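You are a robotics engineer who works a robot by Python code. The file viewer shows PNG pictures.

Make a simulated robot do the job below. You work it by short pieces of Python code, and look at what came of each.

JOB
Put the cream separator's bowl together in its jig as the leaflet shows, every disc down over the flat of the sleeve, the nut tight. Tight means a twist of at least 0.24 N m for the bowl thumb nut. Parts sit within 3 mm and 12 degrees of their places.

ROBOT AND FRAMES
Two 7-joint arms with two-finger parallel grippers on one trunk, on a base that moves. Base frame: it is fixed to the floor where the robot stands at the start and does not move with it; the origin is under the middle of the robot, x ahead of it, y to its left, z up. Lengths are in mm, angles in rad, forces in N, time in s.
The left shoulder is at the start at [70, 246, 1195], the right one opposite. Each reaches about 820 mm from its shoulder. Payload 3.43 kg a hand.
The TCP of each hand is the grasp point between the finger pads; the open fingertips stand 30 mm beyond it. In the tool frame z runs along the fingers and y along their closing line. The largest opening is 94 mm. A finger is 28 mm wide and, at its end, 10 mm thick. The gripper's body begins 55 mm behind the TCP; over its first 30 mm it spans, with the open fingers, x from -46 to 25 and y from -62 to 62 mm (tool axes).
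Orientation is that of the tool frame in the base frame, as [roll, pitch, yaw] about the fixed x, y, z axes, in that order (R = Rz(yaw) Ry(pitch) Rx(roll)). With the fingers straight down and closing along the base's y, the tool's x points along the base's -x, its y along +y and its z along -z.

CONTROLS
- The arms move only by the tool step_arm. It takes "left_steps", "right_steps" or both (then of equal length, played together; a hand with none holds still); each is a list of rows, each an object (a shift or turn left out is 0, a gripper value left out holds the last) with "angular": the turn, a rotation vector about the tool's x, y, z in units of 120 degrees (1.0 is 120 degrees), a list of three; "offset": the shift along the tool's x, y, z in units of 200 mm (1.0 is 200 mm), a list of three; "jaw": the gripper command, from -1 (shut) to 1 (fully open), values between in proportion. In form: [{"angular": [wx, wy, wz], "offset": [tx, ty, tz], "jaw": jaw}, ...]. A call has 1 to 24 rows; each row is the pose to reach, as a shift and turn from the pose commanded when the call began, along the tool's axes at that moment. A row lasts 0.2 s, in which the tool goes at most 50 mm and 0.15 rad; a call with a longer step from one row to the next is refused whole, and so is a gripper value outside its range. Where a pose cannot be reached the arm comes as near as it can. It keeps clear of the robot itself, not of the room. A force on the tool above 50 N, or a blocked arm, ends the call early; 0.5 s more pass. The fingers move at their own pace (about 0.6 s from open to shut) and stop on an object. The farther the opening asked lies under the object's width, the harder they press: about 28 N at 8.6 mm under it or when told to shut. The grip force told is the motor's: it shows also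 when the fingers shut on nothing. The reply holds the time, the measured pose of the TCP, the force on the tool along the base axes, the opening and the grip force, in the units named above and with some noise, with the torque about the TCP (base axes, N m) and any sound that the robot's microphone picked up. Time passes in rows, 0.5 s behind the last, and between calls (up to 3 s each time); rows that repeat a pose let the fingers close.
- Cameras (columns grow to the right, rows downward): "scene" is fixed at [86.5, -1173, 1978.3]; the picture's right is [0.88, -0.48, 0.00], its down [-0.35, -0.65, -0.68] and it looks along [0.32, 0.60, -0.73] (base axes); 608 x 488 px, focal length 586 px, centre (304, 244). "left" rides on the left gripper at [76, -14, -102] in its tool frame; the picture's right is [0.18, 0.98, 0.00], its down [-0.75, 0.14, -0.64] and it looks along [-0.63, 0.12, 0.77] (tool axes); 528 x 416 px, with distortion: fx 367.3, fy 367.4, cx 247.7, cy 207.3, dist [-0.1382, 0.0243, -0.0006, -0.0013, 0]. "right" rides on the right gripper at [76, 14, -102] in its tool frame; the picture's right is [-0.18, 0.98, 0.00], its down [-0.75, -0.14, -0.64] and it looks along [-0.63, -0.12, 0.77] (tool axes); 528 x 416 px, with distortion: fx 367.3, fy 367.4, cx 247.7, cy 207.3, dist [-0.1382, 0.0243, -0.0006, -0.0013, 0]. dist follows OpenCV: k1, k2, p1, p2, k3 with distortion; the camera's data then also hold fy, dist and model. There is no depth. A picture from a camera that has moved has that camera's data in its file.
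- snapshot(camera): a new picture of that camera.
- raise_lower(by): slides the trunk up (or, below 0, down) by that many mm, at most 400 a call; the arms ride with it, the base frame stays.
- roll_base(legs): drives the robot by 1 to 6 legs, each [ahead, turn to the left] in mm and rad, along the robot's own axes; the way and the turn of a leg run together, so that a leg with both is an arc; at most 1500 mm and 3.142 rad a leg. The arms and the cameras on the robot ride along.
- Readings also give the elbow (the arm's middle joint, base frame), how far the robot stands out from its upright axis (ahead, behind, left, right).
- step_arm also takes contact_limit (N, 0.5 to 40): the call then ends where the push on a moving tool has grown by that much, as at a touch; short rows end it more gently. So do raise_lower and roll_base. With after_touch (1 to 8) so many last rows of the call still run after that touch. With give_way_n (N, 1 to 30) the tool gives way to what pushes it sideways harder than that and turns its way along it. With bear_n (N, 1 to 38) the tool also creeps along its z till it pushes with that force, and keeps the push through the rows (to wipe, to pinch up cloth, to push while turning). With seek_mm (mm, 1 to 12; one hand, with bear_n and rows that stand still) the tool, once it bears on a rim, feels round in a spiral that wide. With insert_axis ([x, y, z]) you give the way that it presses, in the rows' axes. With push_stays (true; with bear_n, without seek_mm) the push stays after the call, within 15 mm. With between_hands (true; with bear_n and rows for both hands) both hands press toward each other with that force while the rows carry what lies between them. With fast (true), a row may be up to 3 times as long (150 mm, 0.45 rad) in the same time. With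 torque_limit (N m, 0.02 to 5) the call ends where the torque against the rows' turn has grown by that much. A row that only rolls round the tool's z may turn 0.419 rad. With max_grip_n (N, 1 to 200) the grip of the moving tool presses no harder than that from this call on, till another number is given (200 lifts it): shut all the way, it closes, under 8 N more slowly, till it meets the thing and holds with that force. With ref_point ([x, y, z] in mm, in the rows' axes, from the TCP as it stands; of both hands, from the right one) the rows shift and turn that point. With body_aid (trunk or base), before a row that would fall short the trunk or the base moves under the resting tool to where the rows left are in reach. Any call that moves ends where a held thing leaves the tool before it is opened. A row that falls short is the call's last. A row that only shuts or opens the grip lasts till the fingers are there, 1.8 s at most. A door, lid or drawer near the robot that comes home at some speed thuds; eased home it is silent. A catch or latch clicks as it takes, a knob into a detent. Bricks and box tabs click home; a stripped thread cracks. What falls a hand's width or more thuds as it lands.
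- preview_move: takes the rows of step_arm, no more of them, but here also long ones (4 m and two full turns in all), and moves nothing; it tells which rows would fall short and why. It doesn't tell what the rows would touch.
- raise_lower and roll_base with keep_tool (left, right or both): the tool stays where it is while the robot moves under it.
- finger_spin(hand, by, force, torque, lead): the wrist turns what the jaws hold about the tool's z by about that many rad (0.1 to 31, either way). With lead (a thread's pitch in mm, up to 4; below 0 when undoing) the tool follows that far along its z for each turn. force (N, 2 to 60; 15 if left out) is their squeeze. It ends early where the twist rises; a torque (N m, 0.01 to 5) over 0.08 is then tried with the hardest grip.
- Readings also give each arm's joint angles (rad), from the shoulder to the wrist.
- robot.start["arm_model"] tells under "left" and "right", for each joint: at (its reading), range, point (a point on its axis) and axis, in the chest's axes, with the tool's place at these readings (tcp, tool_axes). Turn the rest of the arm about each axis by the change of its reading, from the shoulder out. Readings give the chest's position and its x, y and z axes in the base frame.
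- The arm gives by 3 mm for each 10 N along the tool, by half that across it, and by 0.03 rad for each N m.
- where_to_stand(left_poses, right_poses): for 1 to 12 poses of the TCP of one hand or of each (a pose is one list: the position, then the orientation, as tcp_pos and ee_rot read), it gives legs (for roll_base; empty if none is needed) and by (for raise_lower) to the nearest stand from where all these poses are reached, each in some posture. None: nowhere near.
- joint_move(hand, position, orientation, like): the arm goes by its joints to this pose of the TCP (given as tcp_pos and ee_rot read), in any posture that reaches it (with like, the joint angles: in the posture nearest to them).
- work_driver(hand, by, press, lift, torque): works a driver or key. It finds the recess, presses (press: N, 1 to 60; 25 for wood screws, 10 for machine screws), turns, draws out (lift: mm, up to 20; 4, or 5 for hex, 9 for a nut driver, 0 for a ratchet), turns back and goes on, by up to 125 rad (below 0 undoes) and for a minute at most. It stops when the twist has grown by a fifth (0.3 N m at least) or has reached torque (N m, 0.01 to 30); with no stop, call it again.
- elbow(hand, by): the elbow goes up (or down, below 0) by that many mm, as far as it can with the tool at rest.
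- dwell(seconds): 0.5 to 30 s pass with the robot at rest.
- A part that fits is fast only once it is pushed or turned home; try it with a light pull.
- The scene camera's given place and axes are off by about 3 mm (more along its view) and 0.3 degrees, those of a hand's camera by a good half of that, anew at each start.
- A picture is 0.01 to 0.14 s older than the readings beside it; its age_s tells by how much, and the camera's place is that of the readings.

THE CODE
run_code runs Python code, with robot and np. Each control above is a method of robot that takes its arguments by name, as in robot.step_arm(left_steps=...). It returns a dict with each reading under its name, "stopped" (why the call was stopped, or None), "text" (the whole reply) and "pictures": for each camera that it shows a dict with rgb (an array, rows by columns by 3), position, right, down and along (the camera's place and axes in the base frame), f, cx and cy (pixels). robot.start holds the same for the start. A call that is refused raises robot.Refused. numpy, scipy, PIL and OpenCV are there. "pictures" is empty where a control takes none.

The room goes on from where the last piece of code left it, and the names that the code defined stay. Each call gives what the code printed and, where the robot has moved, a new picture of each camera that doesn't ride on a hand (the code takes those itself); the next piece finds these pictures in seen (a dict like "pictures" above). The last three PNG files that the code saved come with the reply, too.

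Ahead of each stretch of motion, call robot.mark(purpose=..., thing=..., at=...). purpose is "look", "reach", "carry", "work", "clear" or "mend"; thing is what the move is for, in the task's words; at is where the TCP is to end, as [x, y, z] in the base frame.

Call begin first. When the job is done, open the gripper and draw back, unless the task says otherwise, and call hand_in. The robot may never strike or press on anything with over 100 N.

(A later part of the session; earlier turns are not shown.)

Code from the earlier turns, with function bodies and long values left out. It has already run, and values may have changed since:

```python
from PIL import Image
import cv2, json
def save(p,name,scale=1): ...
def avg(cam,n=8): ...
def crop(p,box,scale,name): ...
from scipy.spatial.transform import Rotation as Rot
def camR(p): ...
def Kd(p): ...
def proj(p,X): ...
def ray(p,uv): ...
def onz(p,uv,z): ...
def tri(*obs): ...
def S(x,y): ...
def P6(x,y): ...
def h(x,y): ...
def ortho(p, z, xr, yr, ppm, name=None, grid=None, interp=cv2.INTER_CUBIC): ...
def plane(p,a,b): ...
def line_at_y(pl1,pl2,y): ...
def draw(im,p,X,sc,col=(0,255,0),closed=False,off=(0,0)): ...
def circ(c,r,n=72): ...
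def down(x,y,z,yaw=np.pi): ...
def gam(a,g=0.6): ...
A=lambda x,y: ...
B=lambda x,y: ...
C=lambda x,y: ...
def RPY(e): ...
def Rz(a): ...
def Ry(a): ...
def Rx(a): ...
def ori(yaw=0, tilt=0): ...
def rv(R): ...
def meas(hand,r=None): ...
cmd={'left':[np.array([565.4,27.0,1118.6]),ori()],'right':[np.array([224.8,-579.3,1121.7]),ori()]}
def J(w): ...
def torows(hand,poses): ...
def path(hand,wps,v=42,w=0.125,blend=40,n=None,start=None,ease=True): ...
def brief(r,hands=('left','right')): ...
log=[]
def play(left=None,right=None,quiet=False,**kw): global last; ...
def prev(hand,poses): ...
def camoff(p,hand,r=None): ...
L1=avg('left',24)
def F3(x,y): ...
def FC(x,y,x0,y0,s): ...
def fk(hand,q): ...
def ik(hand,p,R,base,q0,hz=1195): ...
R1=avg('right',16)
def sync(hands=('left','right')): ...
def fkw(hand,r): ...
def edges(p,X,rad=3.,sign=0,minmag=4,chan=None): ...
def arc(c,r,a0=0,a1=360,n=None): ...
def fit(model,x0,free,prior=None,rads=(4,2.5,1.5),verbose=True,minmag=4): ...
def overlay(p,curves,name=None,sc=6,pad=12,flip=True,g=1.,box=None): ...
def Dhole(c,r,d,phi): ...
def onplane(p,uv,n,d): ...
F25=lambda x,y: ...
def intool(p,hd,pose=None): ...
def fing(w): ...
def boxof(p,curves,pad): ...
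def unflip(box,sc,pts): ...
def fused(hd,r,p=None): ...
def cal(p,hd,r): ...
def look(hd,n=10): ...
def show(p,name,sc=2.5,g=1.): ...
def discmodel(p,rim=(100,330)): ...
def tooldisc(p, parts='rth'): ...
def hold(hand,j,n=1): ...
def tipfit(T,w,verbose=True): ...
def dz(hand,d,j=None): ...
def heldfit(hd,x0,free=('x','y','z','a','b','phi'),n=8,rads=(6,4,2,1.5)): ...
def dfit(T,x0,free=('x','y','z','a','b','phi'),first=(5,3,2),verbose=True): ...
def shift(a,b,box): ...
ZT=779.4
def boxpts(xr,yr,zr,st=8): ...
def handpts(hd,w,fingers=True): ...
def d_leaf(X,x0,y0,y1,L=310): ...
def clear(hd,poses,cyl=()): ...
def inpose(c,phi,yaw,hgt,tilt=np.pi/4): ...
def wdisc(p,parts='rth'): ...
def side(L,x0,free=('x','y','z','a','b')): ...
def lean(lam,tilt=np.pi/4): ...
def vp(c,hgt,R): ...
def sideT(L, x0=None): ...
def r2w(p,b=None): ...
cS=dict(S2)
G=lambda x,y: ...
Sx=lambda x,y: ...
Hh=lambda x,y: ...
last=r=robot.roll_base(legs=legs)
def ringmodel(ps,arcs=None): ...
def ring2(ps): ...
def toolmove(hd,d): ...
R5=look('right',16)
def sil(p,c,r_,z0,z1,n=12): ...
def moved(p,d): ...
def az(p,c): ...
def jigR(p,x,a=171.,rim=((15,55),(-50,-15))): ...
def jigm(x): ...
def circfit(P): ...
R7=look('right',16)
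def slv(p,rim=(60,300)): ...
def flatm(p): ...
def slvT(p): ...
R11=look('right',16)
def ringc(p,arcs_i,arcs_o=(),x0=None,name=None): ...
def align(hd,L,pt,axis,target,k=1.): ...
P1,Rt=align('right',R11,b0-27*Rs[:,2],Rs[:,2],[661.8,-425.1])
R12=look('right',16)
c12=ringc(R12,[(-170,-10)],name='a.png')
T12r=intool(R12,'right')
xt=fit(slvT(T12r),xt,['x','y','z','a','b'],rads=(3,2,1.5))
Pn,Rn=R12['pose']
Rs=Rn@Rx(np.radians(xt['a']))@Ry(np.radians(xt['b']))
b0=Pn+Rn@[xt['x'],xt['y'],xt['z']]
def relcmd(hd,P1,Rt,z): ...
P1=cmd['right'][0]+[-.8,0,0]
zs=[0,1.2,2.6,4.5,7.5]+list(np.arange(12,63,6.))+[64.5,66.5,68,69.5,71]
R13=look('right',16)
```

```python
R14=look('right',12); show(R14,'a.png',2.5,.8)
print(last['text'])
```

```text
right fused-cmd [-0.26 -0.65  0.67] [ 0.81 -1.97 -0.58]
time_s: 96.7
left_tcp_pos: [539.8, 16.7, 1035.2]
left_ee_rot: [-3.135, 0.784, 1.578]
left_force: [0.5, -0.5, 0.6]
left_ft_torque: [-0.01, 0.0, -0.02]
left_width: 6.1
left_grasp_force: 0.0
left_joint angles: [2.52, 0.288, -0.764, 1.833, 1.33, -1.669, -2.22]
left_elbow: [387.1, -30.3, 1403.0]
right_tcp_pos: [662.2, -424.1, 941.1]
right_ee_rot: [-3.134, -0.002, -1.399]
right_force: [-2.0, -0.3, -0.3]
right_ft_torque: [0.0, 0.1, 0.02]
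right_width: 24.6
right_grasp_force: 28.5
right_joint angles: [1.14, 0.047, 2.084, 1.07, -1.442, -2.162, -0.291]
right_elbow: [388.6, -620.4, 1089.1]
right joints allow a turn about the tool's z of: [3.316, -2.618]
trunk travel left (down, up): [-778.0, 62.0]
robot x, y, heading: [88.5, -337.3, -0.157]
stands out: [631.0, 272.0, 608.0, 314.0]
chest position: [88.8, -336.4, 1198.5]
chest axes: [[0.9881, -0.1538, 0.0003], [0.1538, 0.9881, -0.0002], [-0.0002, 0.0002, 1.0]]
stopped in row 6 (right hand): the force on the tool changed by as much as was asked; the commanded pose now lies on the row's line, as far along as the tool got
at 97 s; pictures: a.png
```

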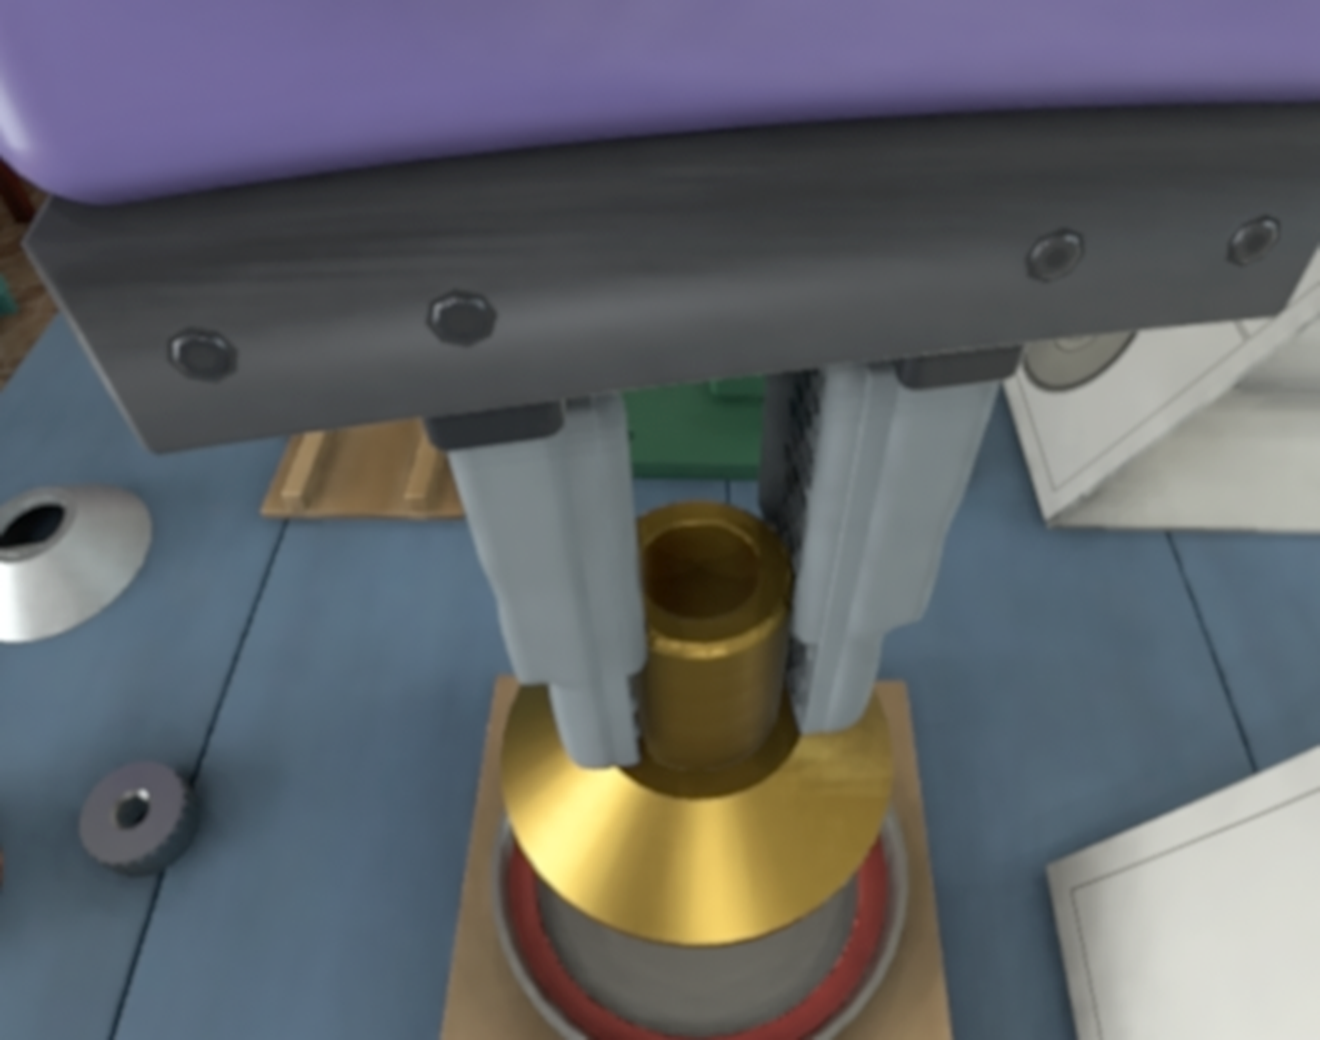

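```python
c14=ringc(R14,[(195,250),(310,365)],[(195,245),(315,365)],name='a.png')
T14=intool(R14,'right')
xt14=fit(slvT(T14),xt,['x','y','z','a','b'],rads=(2,1.5))
overlay(T14,[c[1] for c in slvT(T14)(xt14)],'b.png',5,15,g=.8)
Pn,Rn=R14['pose']
for x in (xt,xt14):
    b=Pn+Rn@np.array([x['x'],x['y'],x['z']]); Rs=Rn@Rx(np.radians(x['a']))@Ry(np.radians(x['b']))
    print('base',b,'axis',Rs[:,2]*1000,'off',b[:2]-c14)
```

```text
{'x': 661.47, 'y': -425.57} rms 0.43 n 97
{'x': 0.59, 'y': 1.8, 'z': 54.12, 'a': -0.7, 'b': 0.27} rms 0.25 n 100
base [ 660.84 -425.65  887.7 ] axis [  -1.09   -5.56 -999.98] off [-0.63 -0.08]
base [ 660.8  -425.64  887.64] axis [  -1.43   -6.63 -999.98] off [-0.67 -0.07]
at 97 s; pictures: a.png, b.png
```

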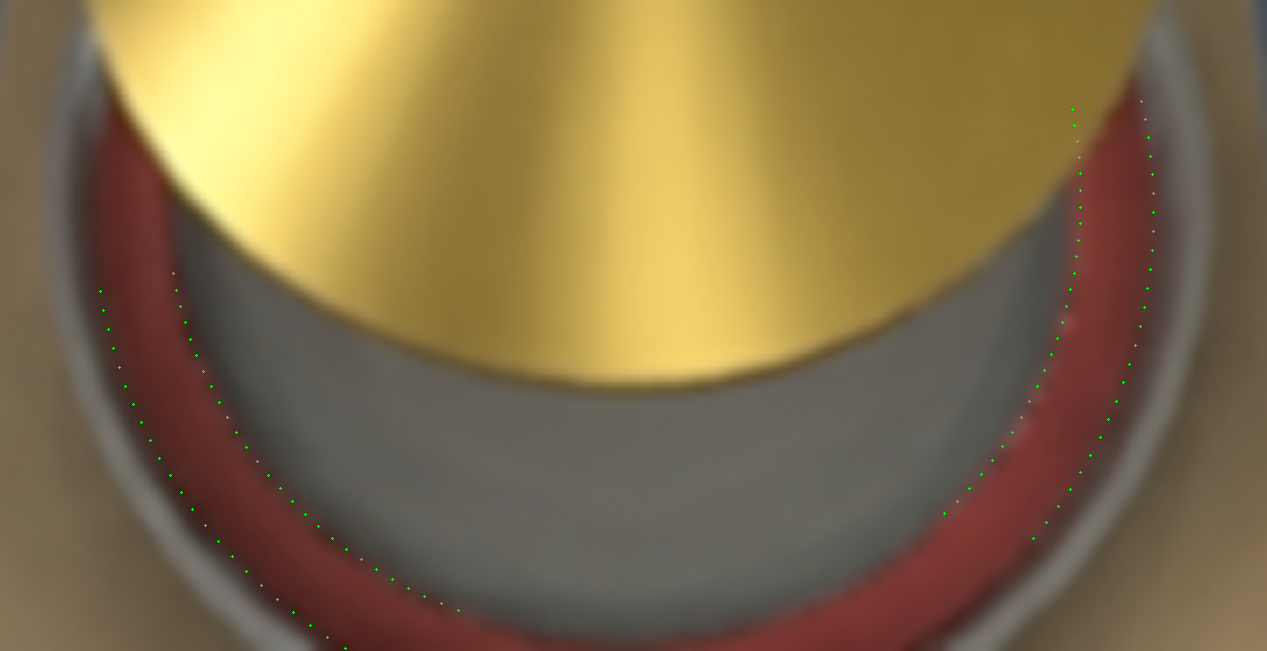

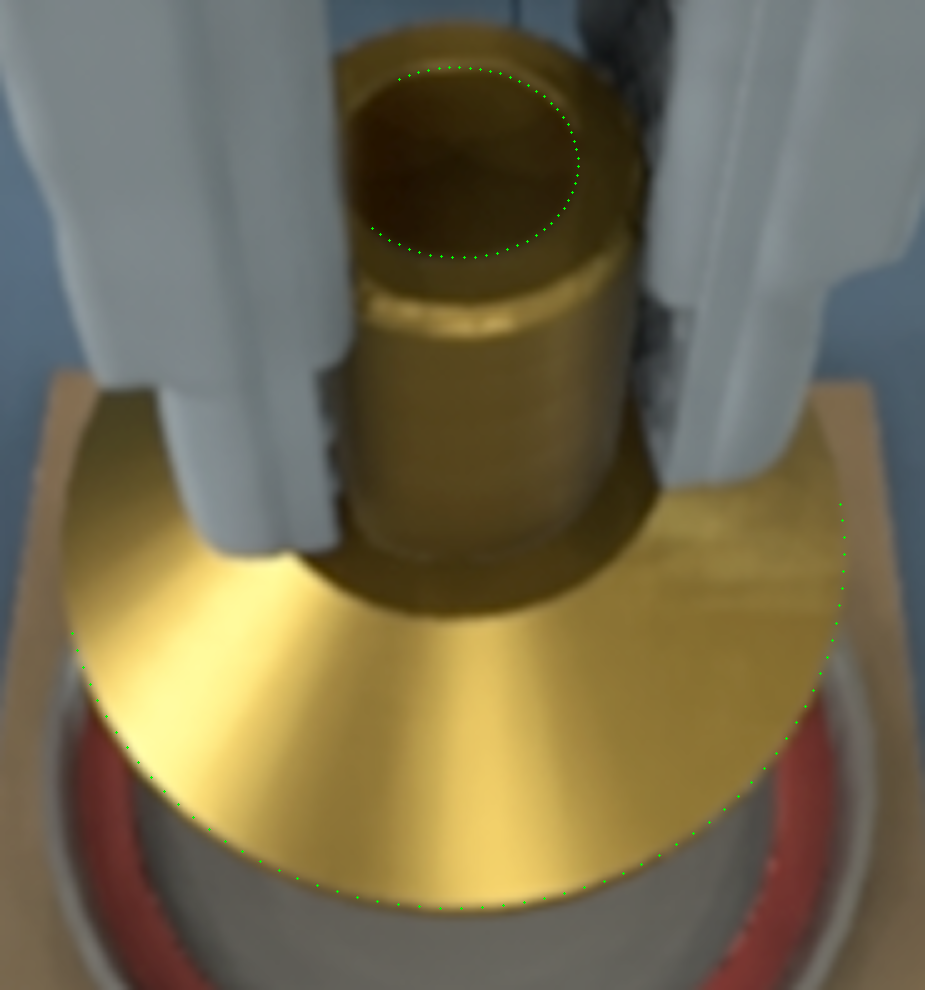

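```python
robot.mark(purpose='carry',thing='brass sleeve',at=[662,-425,873.5])
ax=(Rt.T@np.array([0,0,-1.])).tolist()
last=r=robot.step_arm(right_steps=[{}]*3,bear_n=8,seek_mm=3,insert_axis=ax); log.append(r)
print(r['text'])
sync(['right'])
R15=look('right',10); show(R15,'a.png',2.5,.8)
```

```text
time_s: 113.8
left_tcp_pos: [540.4, 18.2, 1034.5]
left_ee_rot: [-3.135, 0.784, 1.578]
left_force: [0.0, -0.1, 0.0]
left_mean force: [0.05, 0.03, -0.18]
left_ft_torque: [0.01, -0.01, -0.02]
left_width: 6.1
left_grasp_force: 0.0
left_joint angles: [2.52, 0.286, -0.764, 1.833, 1.33, -1.669, -2.22]
left_elbow: [385.4, -30.3, 1407.2]
right_tcp_pos: [660.4, -428.0, 940.0]
right_ee_rot: [-3.112, 0.017, -1.41]
right_force: [3.7, 3.4, 7.2]
right_mean force: [-0.2, 0.86, 6.32]
right_ft_torque: [0.15, -0.12, 0.02]
right_width: 24.5
right_grasp_force: 28.0
right_joint angles: [1.194, 0.11, 1.967, 1.114, -1.377, -2.046, -0.304]
right_elbow: [391.9, -637.8, 1102.5]
right joints allow a turn about the tool's z of: [3.316, -2.618]
the right tool went since the first touch: [-1.3, -1.9, -0.8]
trunk travel left (down, up): [-778.0, 62.0]
robot x, y, heading: [88.5, -337.3, -0.158]
stands out: [629.0, 272.0, 608.0, 328.0]
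chest position: [90.4, -335.9, 1197.4]
chest axes: [[0.9881, -0.1541, 0.0006], [0.1541, 0.9881, -0.0006], [-0.0005, 0.0007, 1.0]]
right fused-cmd [0.28 0.87 0.32] [-0.01  0.28  0.78]
at 114 s; pictures: scene, a.png
```

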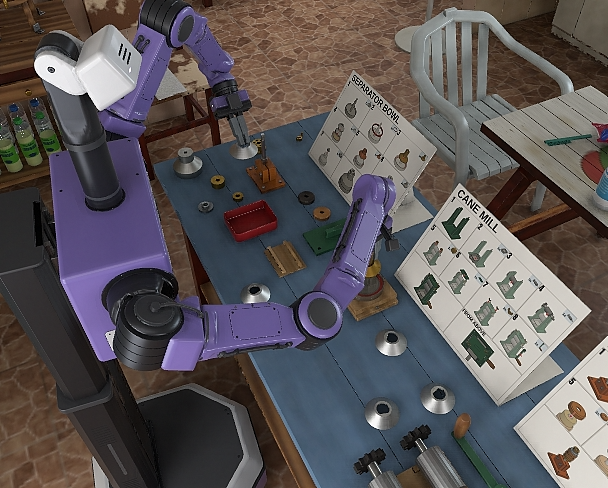

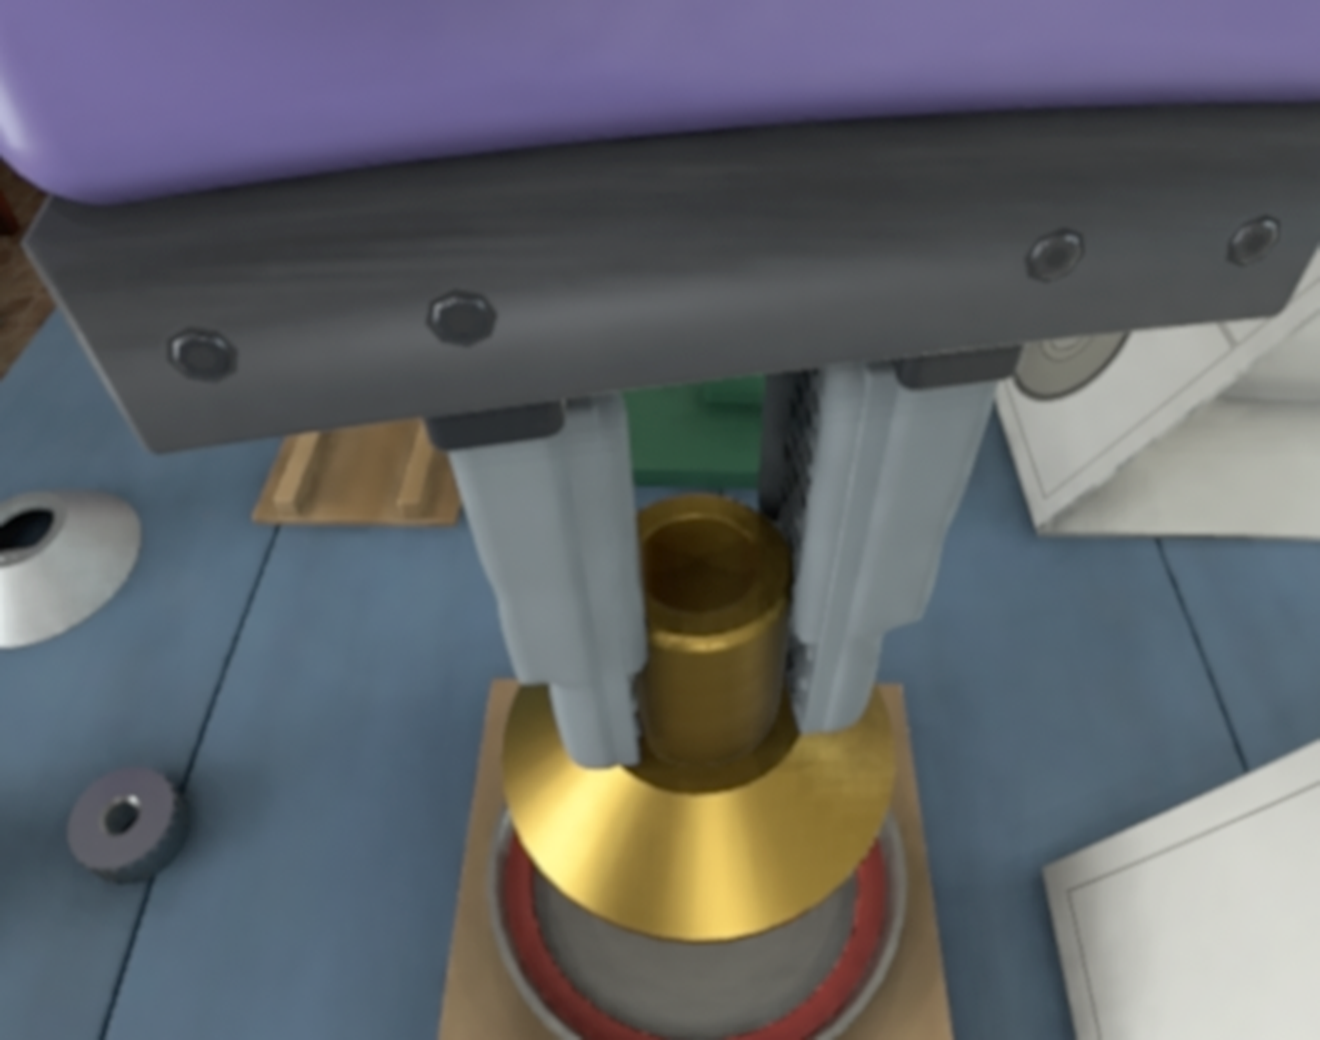

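```python
c15=ringc(R15,[(195,250),(310,365)],[(195,245),(315,365)])
T15=intool(R15,'right')
xt15=fit(slvT(T15),xt,['x','y','z','a','b'],rads=(4,2,1.5))
Pn,Rn=R15['pose']
x=xt15
b=Pn+Rn@np.array([x['x'],x['y'],x['z']]); Rs=Rn@Rx(np.radians(x['a']))@Ry(np.radians(x['b']))
print('base',b,'axis',Rs[:,2]*1000,'off',b[:2]-c15)
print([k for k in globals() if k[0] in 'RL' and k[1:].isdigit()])
for k in [k for k in globals() if k[0] in 'RL' and k[1:].isdigit()]:
    p=globals()[k]
    if isinstance(p,dict) and 'rgb' in p:
        u=proj(p,np.array([[662,-426.5,887.]]))[0]; print(k,p['position'],u.round(),round(np.linalg.norm(p['position']-[662,-426.5,887])))
L30=look('left',10); show(L30,'a.png',2.5,.8)
```

```text
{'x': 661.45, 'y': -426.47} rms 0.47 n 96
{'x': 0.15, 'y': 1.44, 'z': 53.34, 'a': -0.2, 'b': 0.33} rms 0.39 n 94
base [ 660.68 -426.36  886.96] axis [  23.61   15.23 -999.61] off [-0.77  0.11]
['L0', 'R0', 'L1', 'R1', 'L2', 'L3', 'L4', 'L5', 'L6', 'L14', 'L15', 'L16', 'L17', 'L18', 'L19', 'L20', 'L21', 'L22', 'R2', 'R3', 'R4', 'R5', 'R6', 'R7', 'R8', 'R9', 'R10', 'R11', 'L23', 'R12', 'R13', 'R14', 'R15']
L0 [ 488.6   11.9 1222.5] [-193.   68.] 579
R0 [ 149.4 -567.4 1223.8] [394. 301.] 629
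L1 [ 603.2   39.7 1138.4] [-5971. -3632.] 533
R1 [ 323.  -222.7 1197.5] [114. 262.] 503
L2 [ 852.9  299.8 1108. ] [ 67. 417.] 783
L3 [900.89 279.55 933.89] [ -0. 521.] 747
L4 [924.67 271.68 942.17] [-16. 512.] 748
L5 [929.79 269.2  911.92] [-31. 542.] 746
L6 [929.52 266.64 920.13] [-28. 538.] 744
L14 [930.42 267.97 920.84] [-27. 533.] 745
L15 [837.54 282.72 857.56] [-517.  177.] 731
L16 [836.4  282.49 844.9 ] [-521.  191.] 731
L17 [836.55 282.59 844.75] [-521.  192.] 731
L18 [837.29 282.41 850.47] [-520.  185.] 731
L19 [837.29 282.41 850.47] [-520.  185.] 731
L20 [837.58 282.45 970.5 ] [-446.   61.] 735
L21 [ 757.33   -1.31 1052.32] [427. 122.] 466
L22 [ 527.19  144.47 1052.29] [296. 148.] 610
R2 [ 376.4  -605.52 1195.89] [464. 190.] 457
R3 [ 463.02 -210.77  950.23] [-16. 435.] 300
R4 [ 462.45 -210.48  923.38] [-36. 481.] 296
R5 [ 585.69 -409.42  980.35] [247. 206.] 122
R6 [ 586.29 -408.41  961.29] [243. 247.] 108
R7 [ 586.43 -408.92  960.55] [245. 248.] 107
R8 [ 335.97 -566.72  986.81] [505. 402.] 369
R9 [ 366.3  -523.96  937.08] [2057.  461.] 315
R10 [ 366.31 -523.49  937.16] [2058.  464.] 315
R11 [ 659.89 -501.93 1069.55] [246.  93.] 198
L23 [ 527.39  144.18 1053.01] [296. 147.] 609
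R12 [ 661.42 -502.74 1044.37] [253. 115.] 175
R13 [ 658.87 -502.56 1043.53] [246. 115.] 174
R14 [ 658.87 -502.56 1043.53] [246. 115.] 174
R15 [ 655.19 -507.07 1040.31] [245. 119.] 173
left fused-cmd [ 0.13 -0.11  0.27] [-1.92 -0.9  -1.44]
at 114 s; pictures: a.png
```

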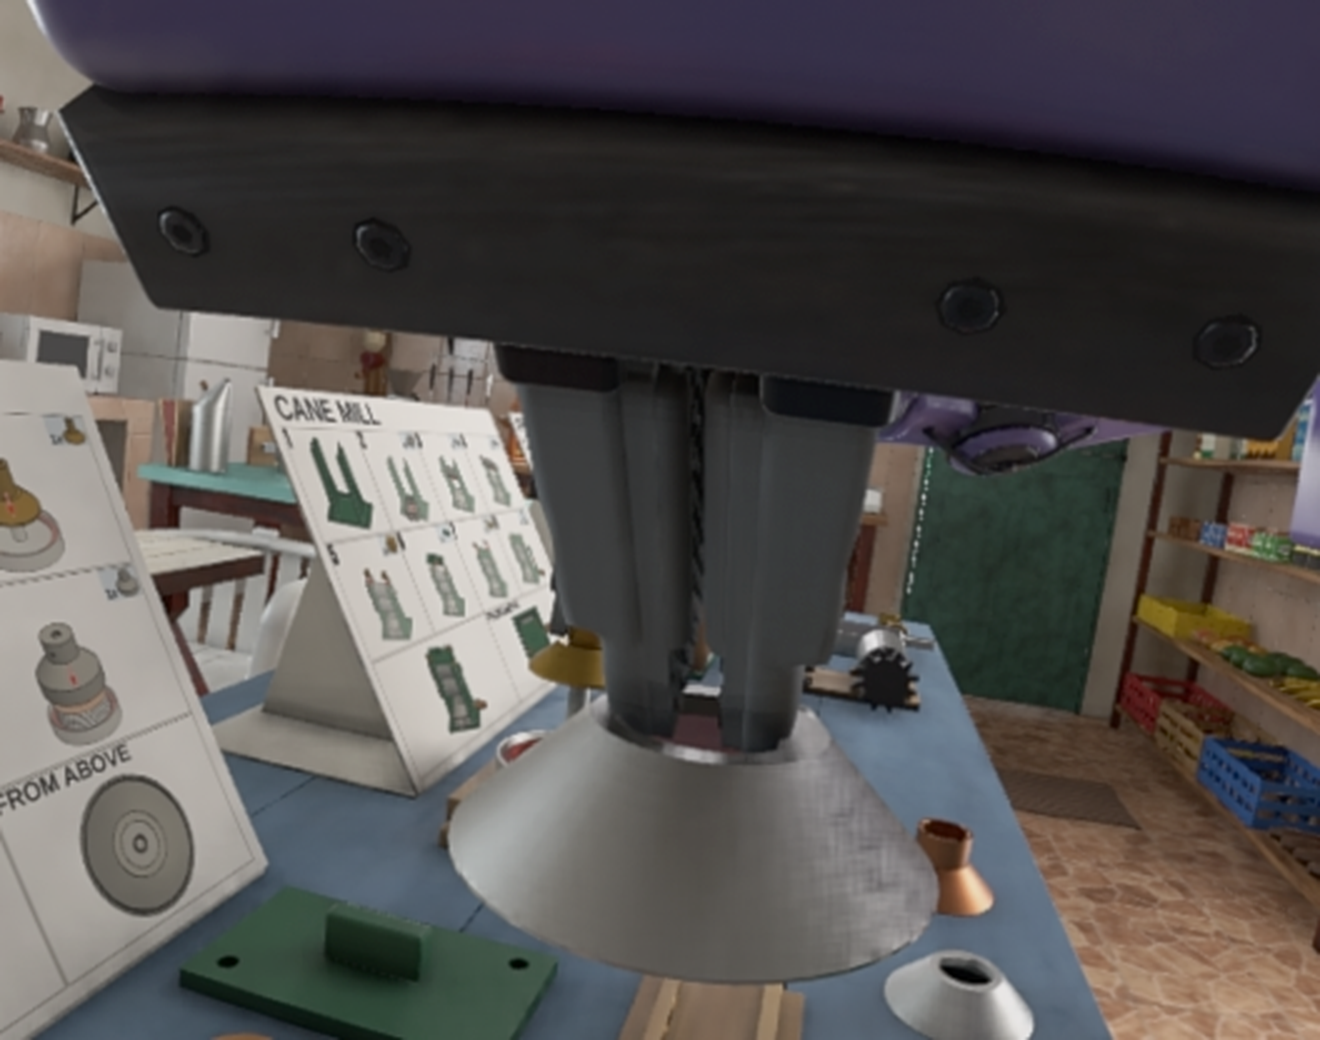

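```python
def spindle(c=(662,-426.5)):
    return [arc((c[0],c[1],z),r_,0,355,40) for z,r_ in ((887,7.5),(904.5,4.9),(823,7.5))]
for i,(k,p) in enumerate((('R5',R5),('R7',R7))):
    uv=np.vstack([proj(p,c) for c in spindle()]);x0,y0=(uv.min(0)-25).astype(int);x1,y1=(uv.max(0)+25).astype(int)
    im=cv2.resize(gam(p['rgb'][y0:y1,x0:x1],.8),None,fx=6,fy=6,interpolation=cv2.INTER_CUBIC)[::-1,::-1]
    im2=overlay(p,spindle(),None,6,25,g=.8,box=(x0,y0,x1,y1))
    Image.fromarray(np.hstack([im,im2])).save('ab'[i]+'.png')
p=L30;uv=np.vstack([proj(p,c) for c in spindle()]);x0,y0=(uv.min(0)-30).astype(int);x1,y1=(uv.max(0)+30).astype(int)
Image.fromarray(cv2.resize(gam(p['rgb'][y0:y1,x0:x1],.8),None,fx=9,fy=9,interpolation=cv2.INTER_CUBIC)[::-1,::-1].copy()).save('c.png')
```

```text
at 114 s; pictures: a.png, b.png, c.png
```

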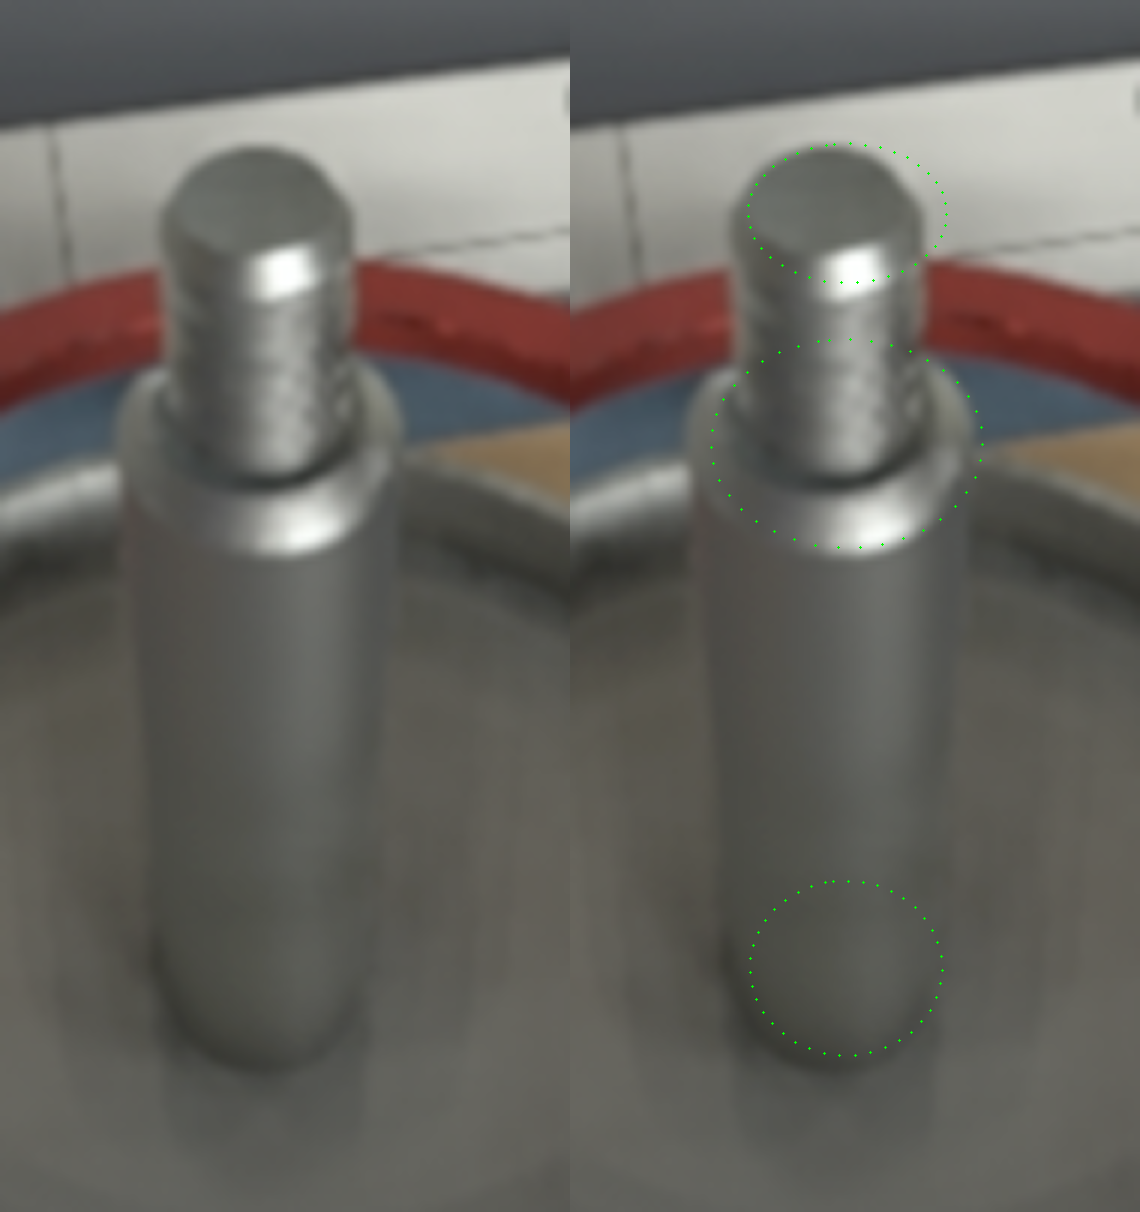

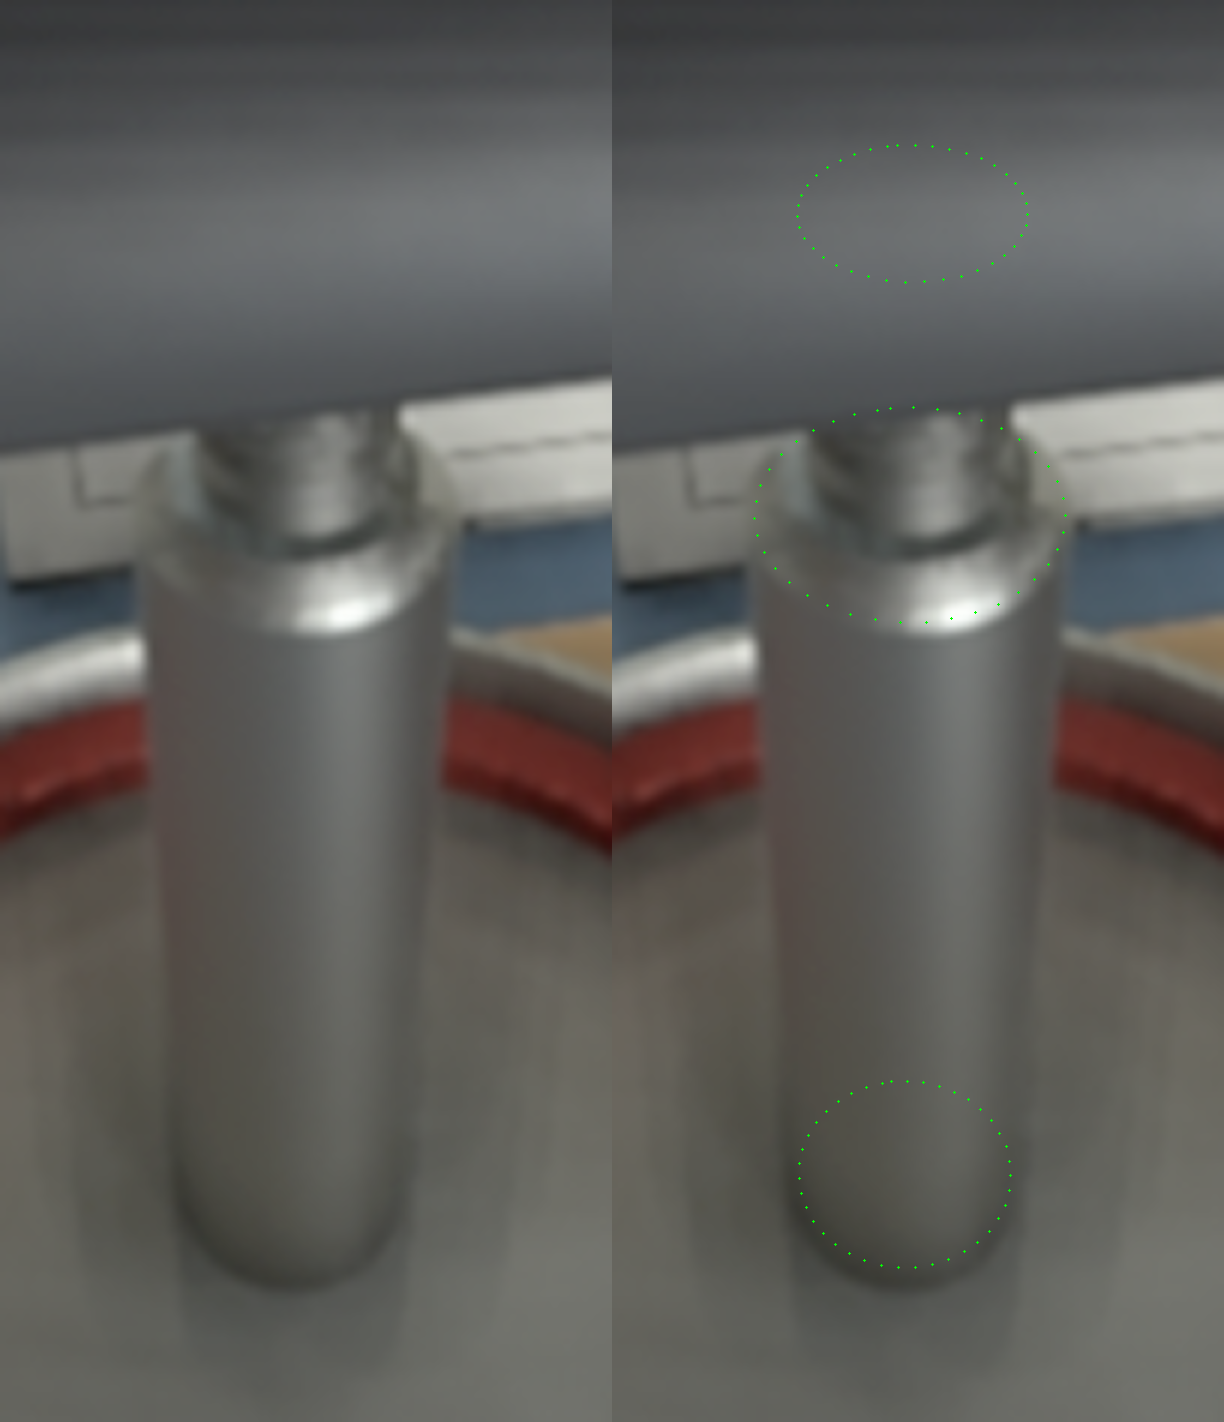

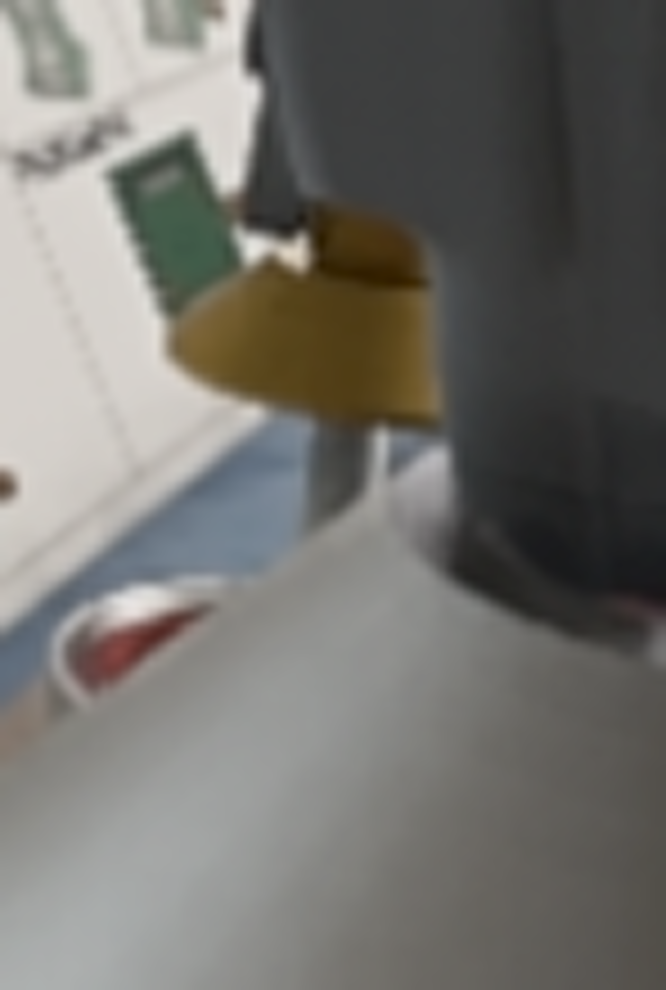

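```python
for r in log[-6:]:
    print(r['time_s'],r['right_tcp_pos'],r['right_ee_rot'],r['right_force'],r['right_ft_torque'],r['stopped'])
for i in range(3):
    s=robot.snapshot(camera='right'); print({k:v for k,v in s.items() if k not in('pictures','text')}, s['text'][:300])
for p in (R11,R12):
    try:
        c=ringc(p,[(195,250),(310,365)],[(195,245),(315,365)])
        x=fit(slvT(intool(p,'right')),xt,['x','y','z','a','b'],rads=(2,1.5));Pn,Rn=p['pose']
        b=Pn+Rn@np.array([x['x'],x['y'],x['z']]); Rs=Rn@Rx(np.radians(x['a']))@Ry(np.radians(x['b']))
        print('base',b,'axis',Rs[:,2]*1000,'off',b[:2]-c)
    except Exception as e: print(e)
```

```text
87.8 [411.3, -587.3, 835.2] [-3.141, 0.0, 2.39] [-0.9, 0.7, -0.7] [-0.01, 0.04, -0.01] None
88.4 [411.3, -587.1, 835.3] [-3.139, 0.001, 2.39] [-0.3, -0.3, 1.2] [-0.07, 0.03, -0.04] None
93.0 [662.7, -423.9, 967.9] [-3.139, -0.001, -1.397] [0.5, 0.8, -2.2] [-0.03, -0.01, 0.01] None
95.0 [664.5, -424.2, 942.0] [-3.13, 0.0, -1.401] [1.5, -0.1, -1.7] [0.01, 0.0, 0.02] stopped in row 6 (right hand): the force on the tool changed by as much as was asked; the commanded pose now lies on the row's line, as far along as the tool got
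96.7 [662.2, -424.1, 941.1] [-3.134, -0.002, -1.399] [-2.0, -0.3, -0.3] [0.0, 0.1, 0.02] stopped in row 6 (right hand): the force on the tool changed by as much as was asked; the commanded pose now lies on the row's line, as far along as the tool got
113.8 [660.4, -428.0, 940.0] [-3.112, 0.017, -1.41] [3.7, 3.4, 7.2] [0.15, -0.12, 0.02] None
{'stopped': None, 'taken': ''} taken
{'stopped': None, 'taken': ''} taken
{'stopped': None, 'taken': ''} taken
{'x': 661.55, 'y': -425.04} rms 0.35 n 91
{'x': 0.6, 'y': 1.91, 'z': 53.98, 'a': -0.81, 'b': 0.07} rms 0.30 n 99
base [ 660.36 -425.27  913.66] axis [ -11.71   -5.04 -999.92] off [-1.19 -0.23]
{'x': 662.39, 'y': -425.4} rms 0.44 n 95
{'x': 0.61, 'y': 1.76, 'z': 54.04, 'a': -0.67, 'b': 0.21} rms 0.31 n 96
base [ 663.88 -425.86  888.54] axis [   1.91   -5.7  -999.98] off [ 1.49 -0.46]
at 114 s; pictures: none, as the robot has not moved
```

```python
L31=look('left',40)
b15=b15w=R15['pose'][0]+R15['pose'][1]@np.array([xt15['x'],xt15['y'],xt15['z']])
cur=[arc(b15,36.24,0,355,90),arc(b15+[-0.5,-0.3,20.5],18.7,0,355,50),arc((661.5,-426.5,823),45.9,0,355,90),arc((661.5,-426.5,828.5),49.5,0,355,90)]+list(sil(L31,(661.5,-426.5),7.95,835,880))
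print([c.shape for c in cur])
uv=np.vstack([proj(L31,c) for c in cur]);x0,y0=(uv.min(0)-12).astype(int);x1,y1=(uv.max(0)+12).astype(int)
im=cv2.resize(gam(L31['rgb'][y0:y1,x0:x1],.8),None,fx=9,fy=9,interpolation=cv2.INTER_CUBIC)[::-1,::-1]
Image.fromarray(np.hstack([im,overlay(L31,cur,None,9,g=.8,box=(x0,y0,x1,y1))])).save('a.png')
S=avg('scene',30)
S2=dict(cS);S2['rgb']=S['rgb']
cur=cur[:4]+list(sil(S2,(661.5,-426.5),7.95,835,880))
uv=np.vstack([proj(S2,c) for c in cur]);x0,y0=(uv.min(0)-12).astype(int);x1,y1=(uv.max(0)+12).astype(int)
im=cv2.resize(gam(S2['rgb'][y0:y1,x0:x1],.8),None,fx=11,fy=11,interpolation=cv2.INTER_CUBIC)
Image.fromarray(np.hstack([im,overlay(S2,cur,None,11,g=.8,box=(x0,y0,x1,y1))])).save('b.png')
R16=look('right',40)
u=proj(intool(R16,'right'),np.array([[0.15,1.44,0.]]))[0].astype(int)
c=R16['rgb'][u[1]-35:u[1]+35,u[0]-40:u[0]+40].astype(float)
Image.fromarray(cv2.resize(np.clip((c/90)**.8*255,0,255).astype(np.uint8),None,fx=12,fy=12,interpolation=cv2.INTER_CUBIC)[::-1,::-1].copy()).save('c.png')
```

```text
left fused-cmd [ 0.13 -0.11  0.27] [-1.92 -0.9  -1.44]
[(90, 3), (50, 3), (90, 3), (90, 3), (12, 3), (12, 3)]
right fused-cmd [0.28 0.87 0.32] [-0.01  0.28  0.78]
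at 114 s; pictures: a.png, b.png, c.png
```

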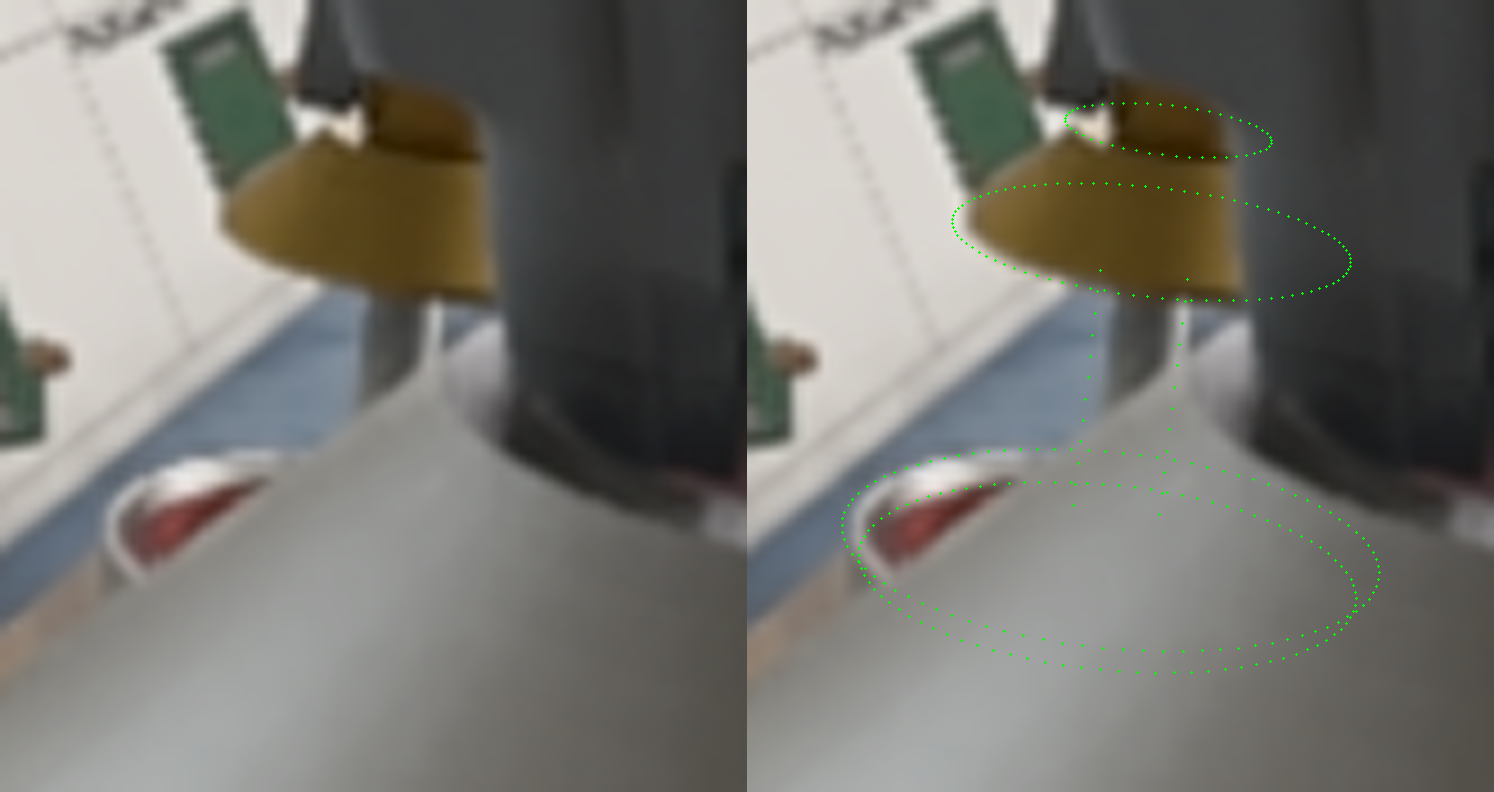

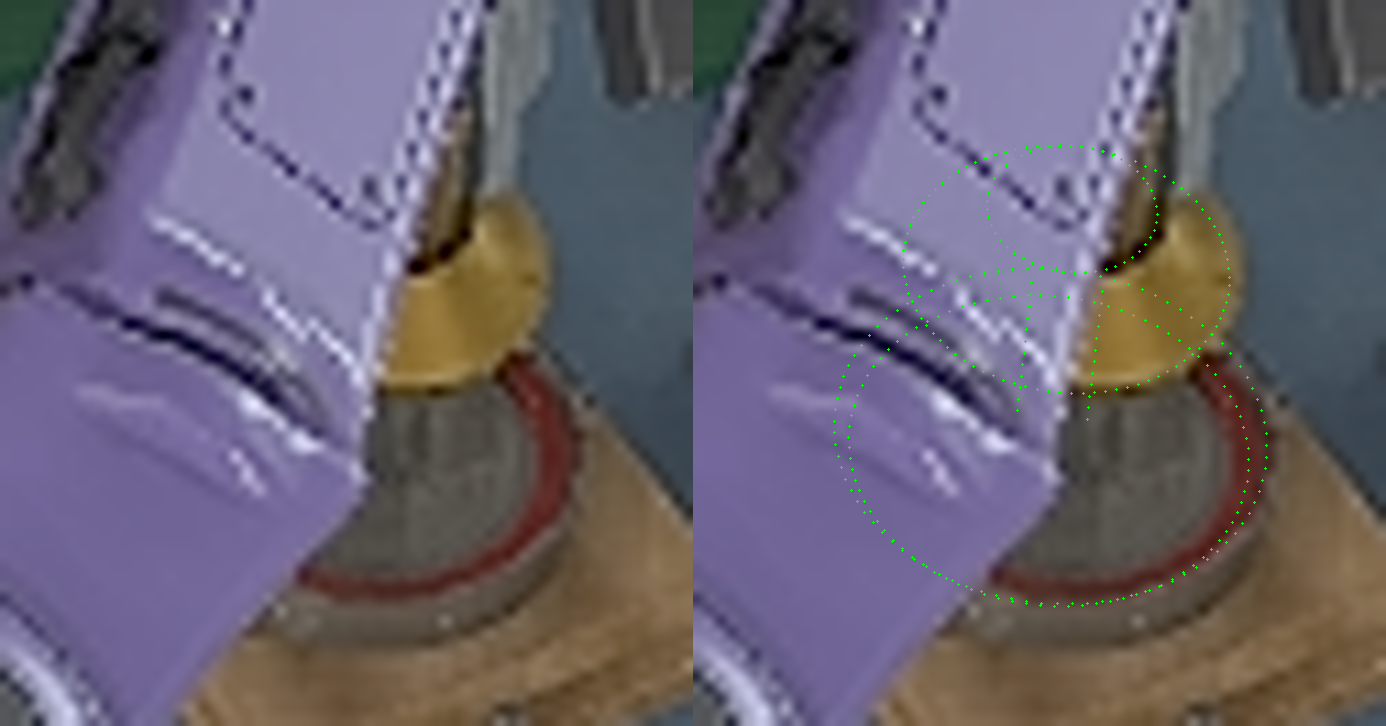

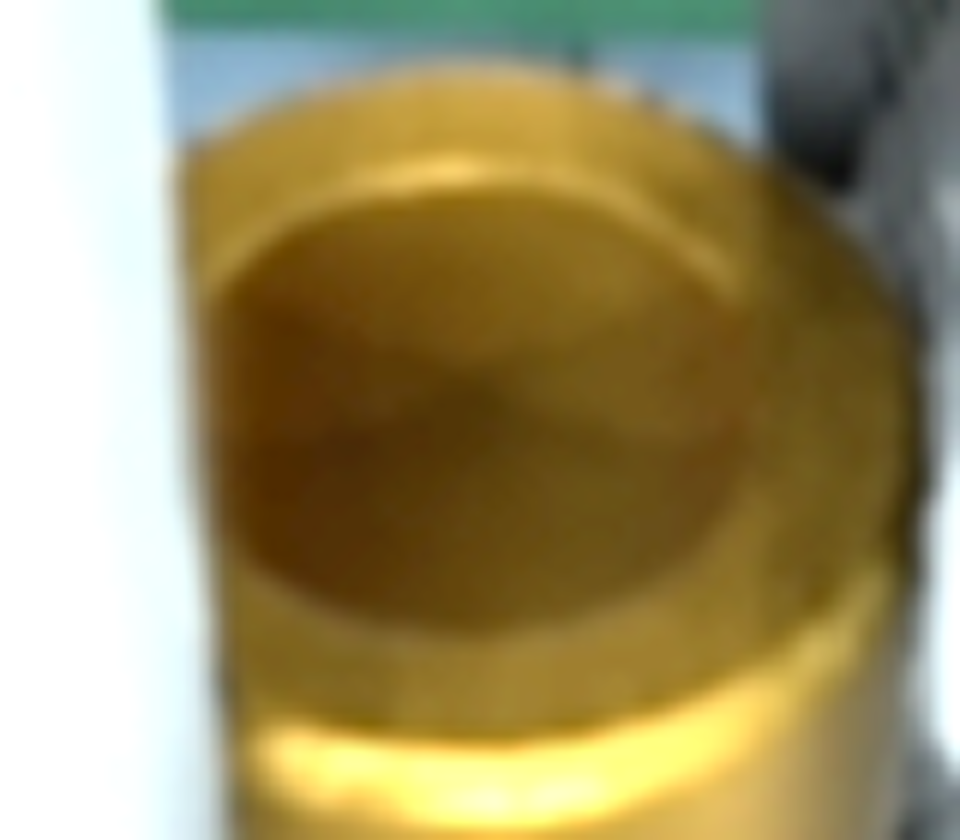

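```python
last=r=robot.dwell(seconds=1.0); log.append(r); print(r['text'])
```

```text
time_s: 114.8
left_tcp_pos: [540.5, 18.3, 1034.3]
left_ee_rot: [-3.135, 0.784, 1.578]
left_force: [-0.3, 0.2, 0.2]
left_mean force: [-0.1, 0.11, -0.08]
left_ft_torque: [0.02, -0.02, 0.02]
left_width: 6.1
left_grasp_force: 0.1
left_joint angles: [2.52, 0.286, -0.764, 1.833, 1.33, -1.669, -2.22]
left_elbow: [385.6, -28.8, 1405.7]
right_tcp_pos: [660.5, -428.0, 940.0]
right_ee_rot: [-3.116, 0.016, -1.413]
right_force: [2.3, 2.3, 7.4]
right_mean force: [2.91, 2.74, 7.79]
right_ft_torque: [0.14, -0.13, 0.02]
right_width: 24.5
right_grasp_force: 28.4
right_joint angles: [1.196, 0.11, 1.967, 1.114, -1.375, -2.047, -0.3]
right_elbow: [391.9, -637.8, 1102.5]
trunk travel left (down, up): [-778.0, 62.0]
robot x, y, heading: [88.5, -337.3, -0.157]
stands out: [629.0, 272.0, 608.0, 328.0]
chest position: [90.6, -335.9, 1197.4]
chest axes: [[0.9881, -0.1538, 0.0004], [0.1538, 0.9881, -0.0007], [-0.0002, 0.0007, 1.0]]
at 115 s; pictures: scene
```

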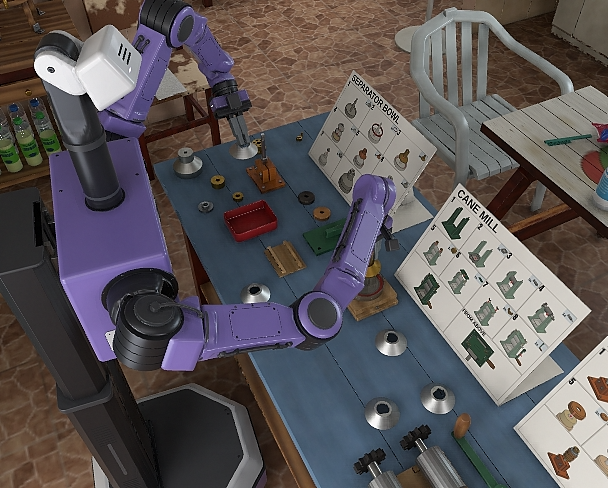

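```python
def leafview(p,ppm=3.2,yr=(140,-300),sr=(0,300)):
    ys=np.arange(yr[0],yr[1],-1/ppm);ss=np.arange(sr[1],sr[0],-1/ppm)
    Y,S_=np.meshgrid(ys,ss)
    X=np.stack([803+S_*.5,Y,ZT+S_*.866],-1).reshape(-1,3)
    uv=proj(p,X).reshape(*Y.shape,2).astype(np.float32)
    return cv2.remap(p['rgb'],uv[...,0],uv[...,1],cv2.INTER_CUBIC)
for k in ['L0','R0','L1','R1','L21','L22','R2','R3','R8','R11']:
    p=globals()[k];X=np.array([[803+110,-220,ZT+190.],[803+110,-210,ZT+190.]]);u=proj(p,X);print(k,u[0].round(),np.linalg.norm(u[1]-u[0]).round(1), ((X[0]-p['position'])@p['along']).round())
Image.fromarray(leafview(L1)).save('a.png');Image.fromarray(leafview(R1)).save('b.png');Image.fromarray(leafview(L31)).save('c.png')
```

```text
L0 [  7. 305.] 7.6 435.0
R0 [496. 394.] 4.9 637.0
L1 [ -0. 111.] 8.7 345.0
R1 [282. 400.] 6.4 553.0
L21 [3190. -229.] 1361.5 81.0
L22 [524. 211.] 6.6 415.0
R2 [595. 334.] 6.5 451.0
R3 [347. 605.] 11.4 268.0
R8 [665. 536.] 11.9 326.0
R11 [-58. 395.] 8.5 260.0
at 115 s; pictures: a.png, b.png, c.png
```

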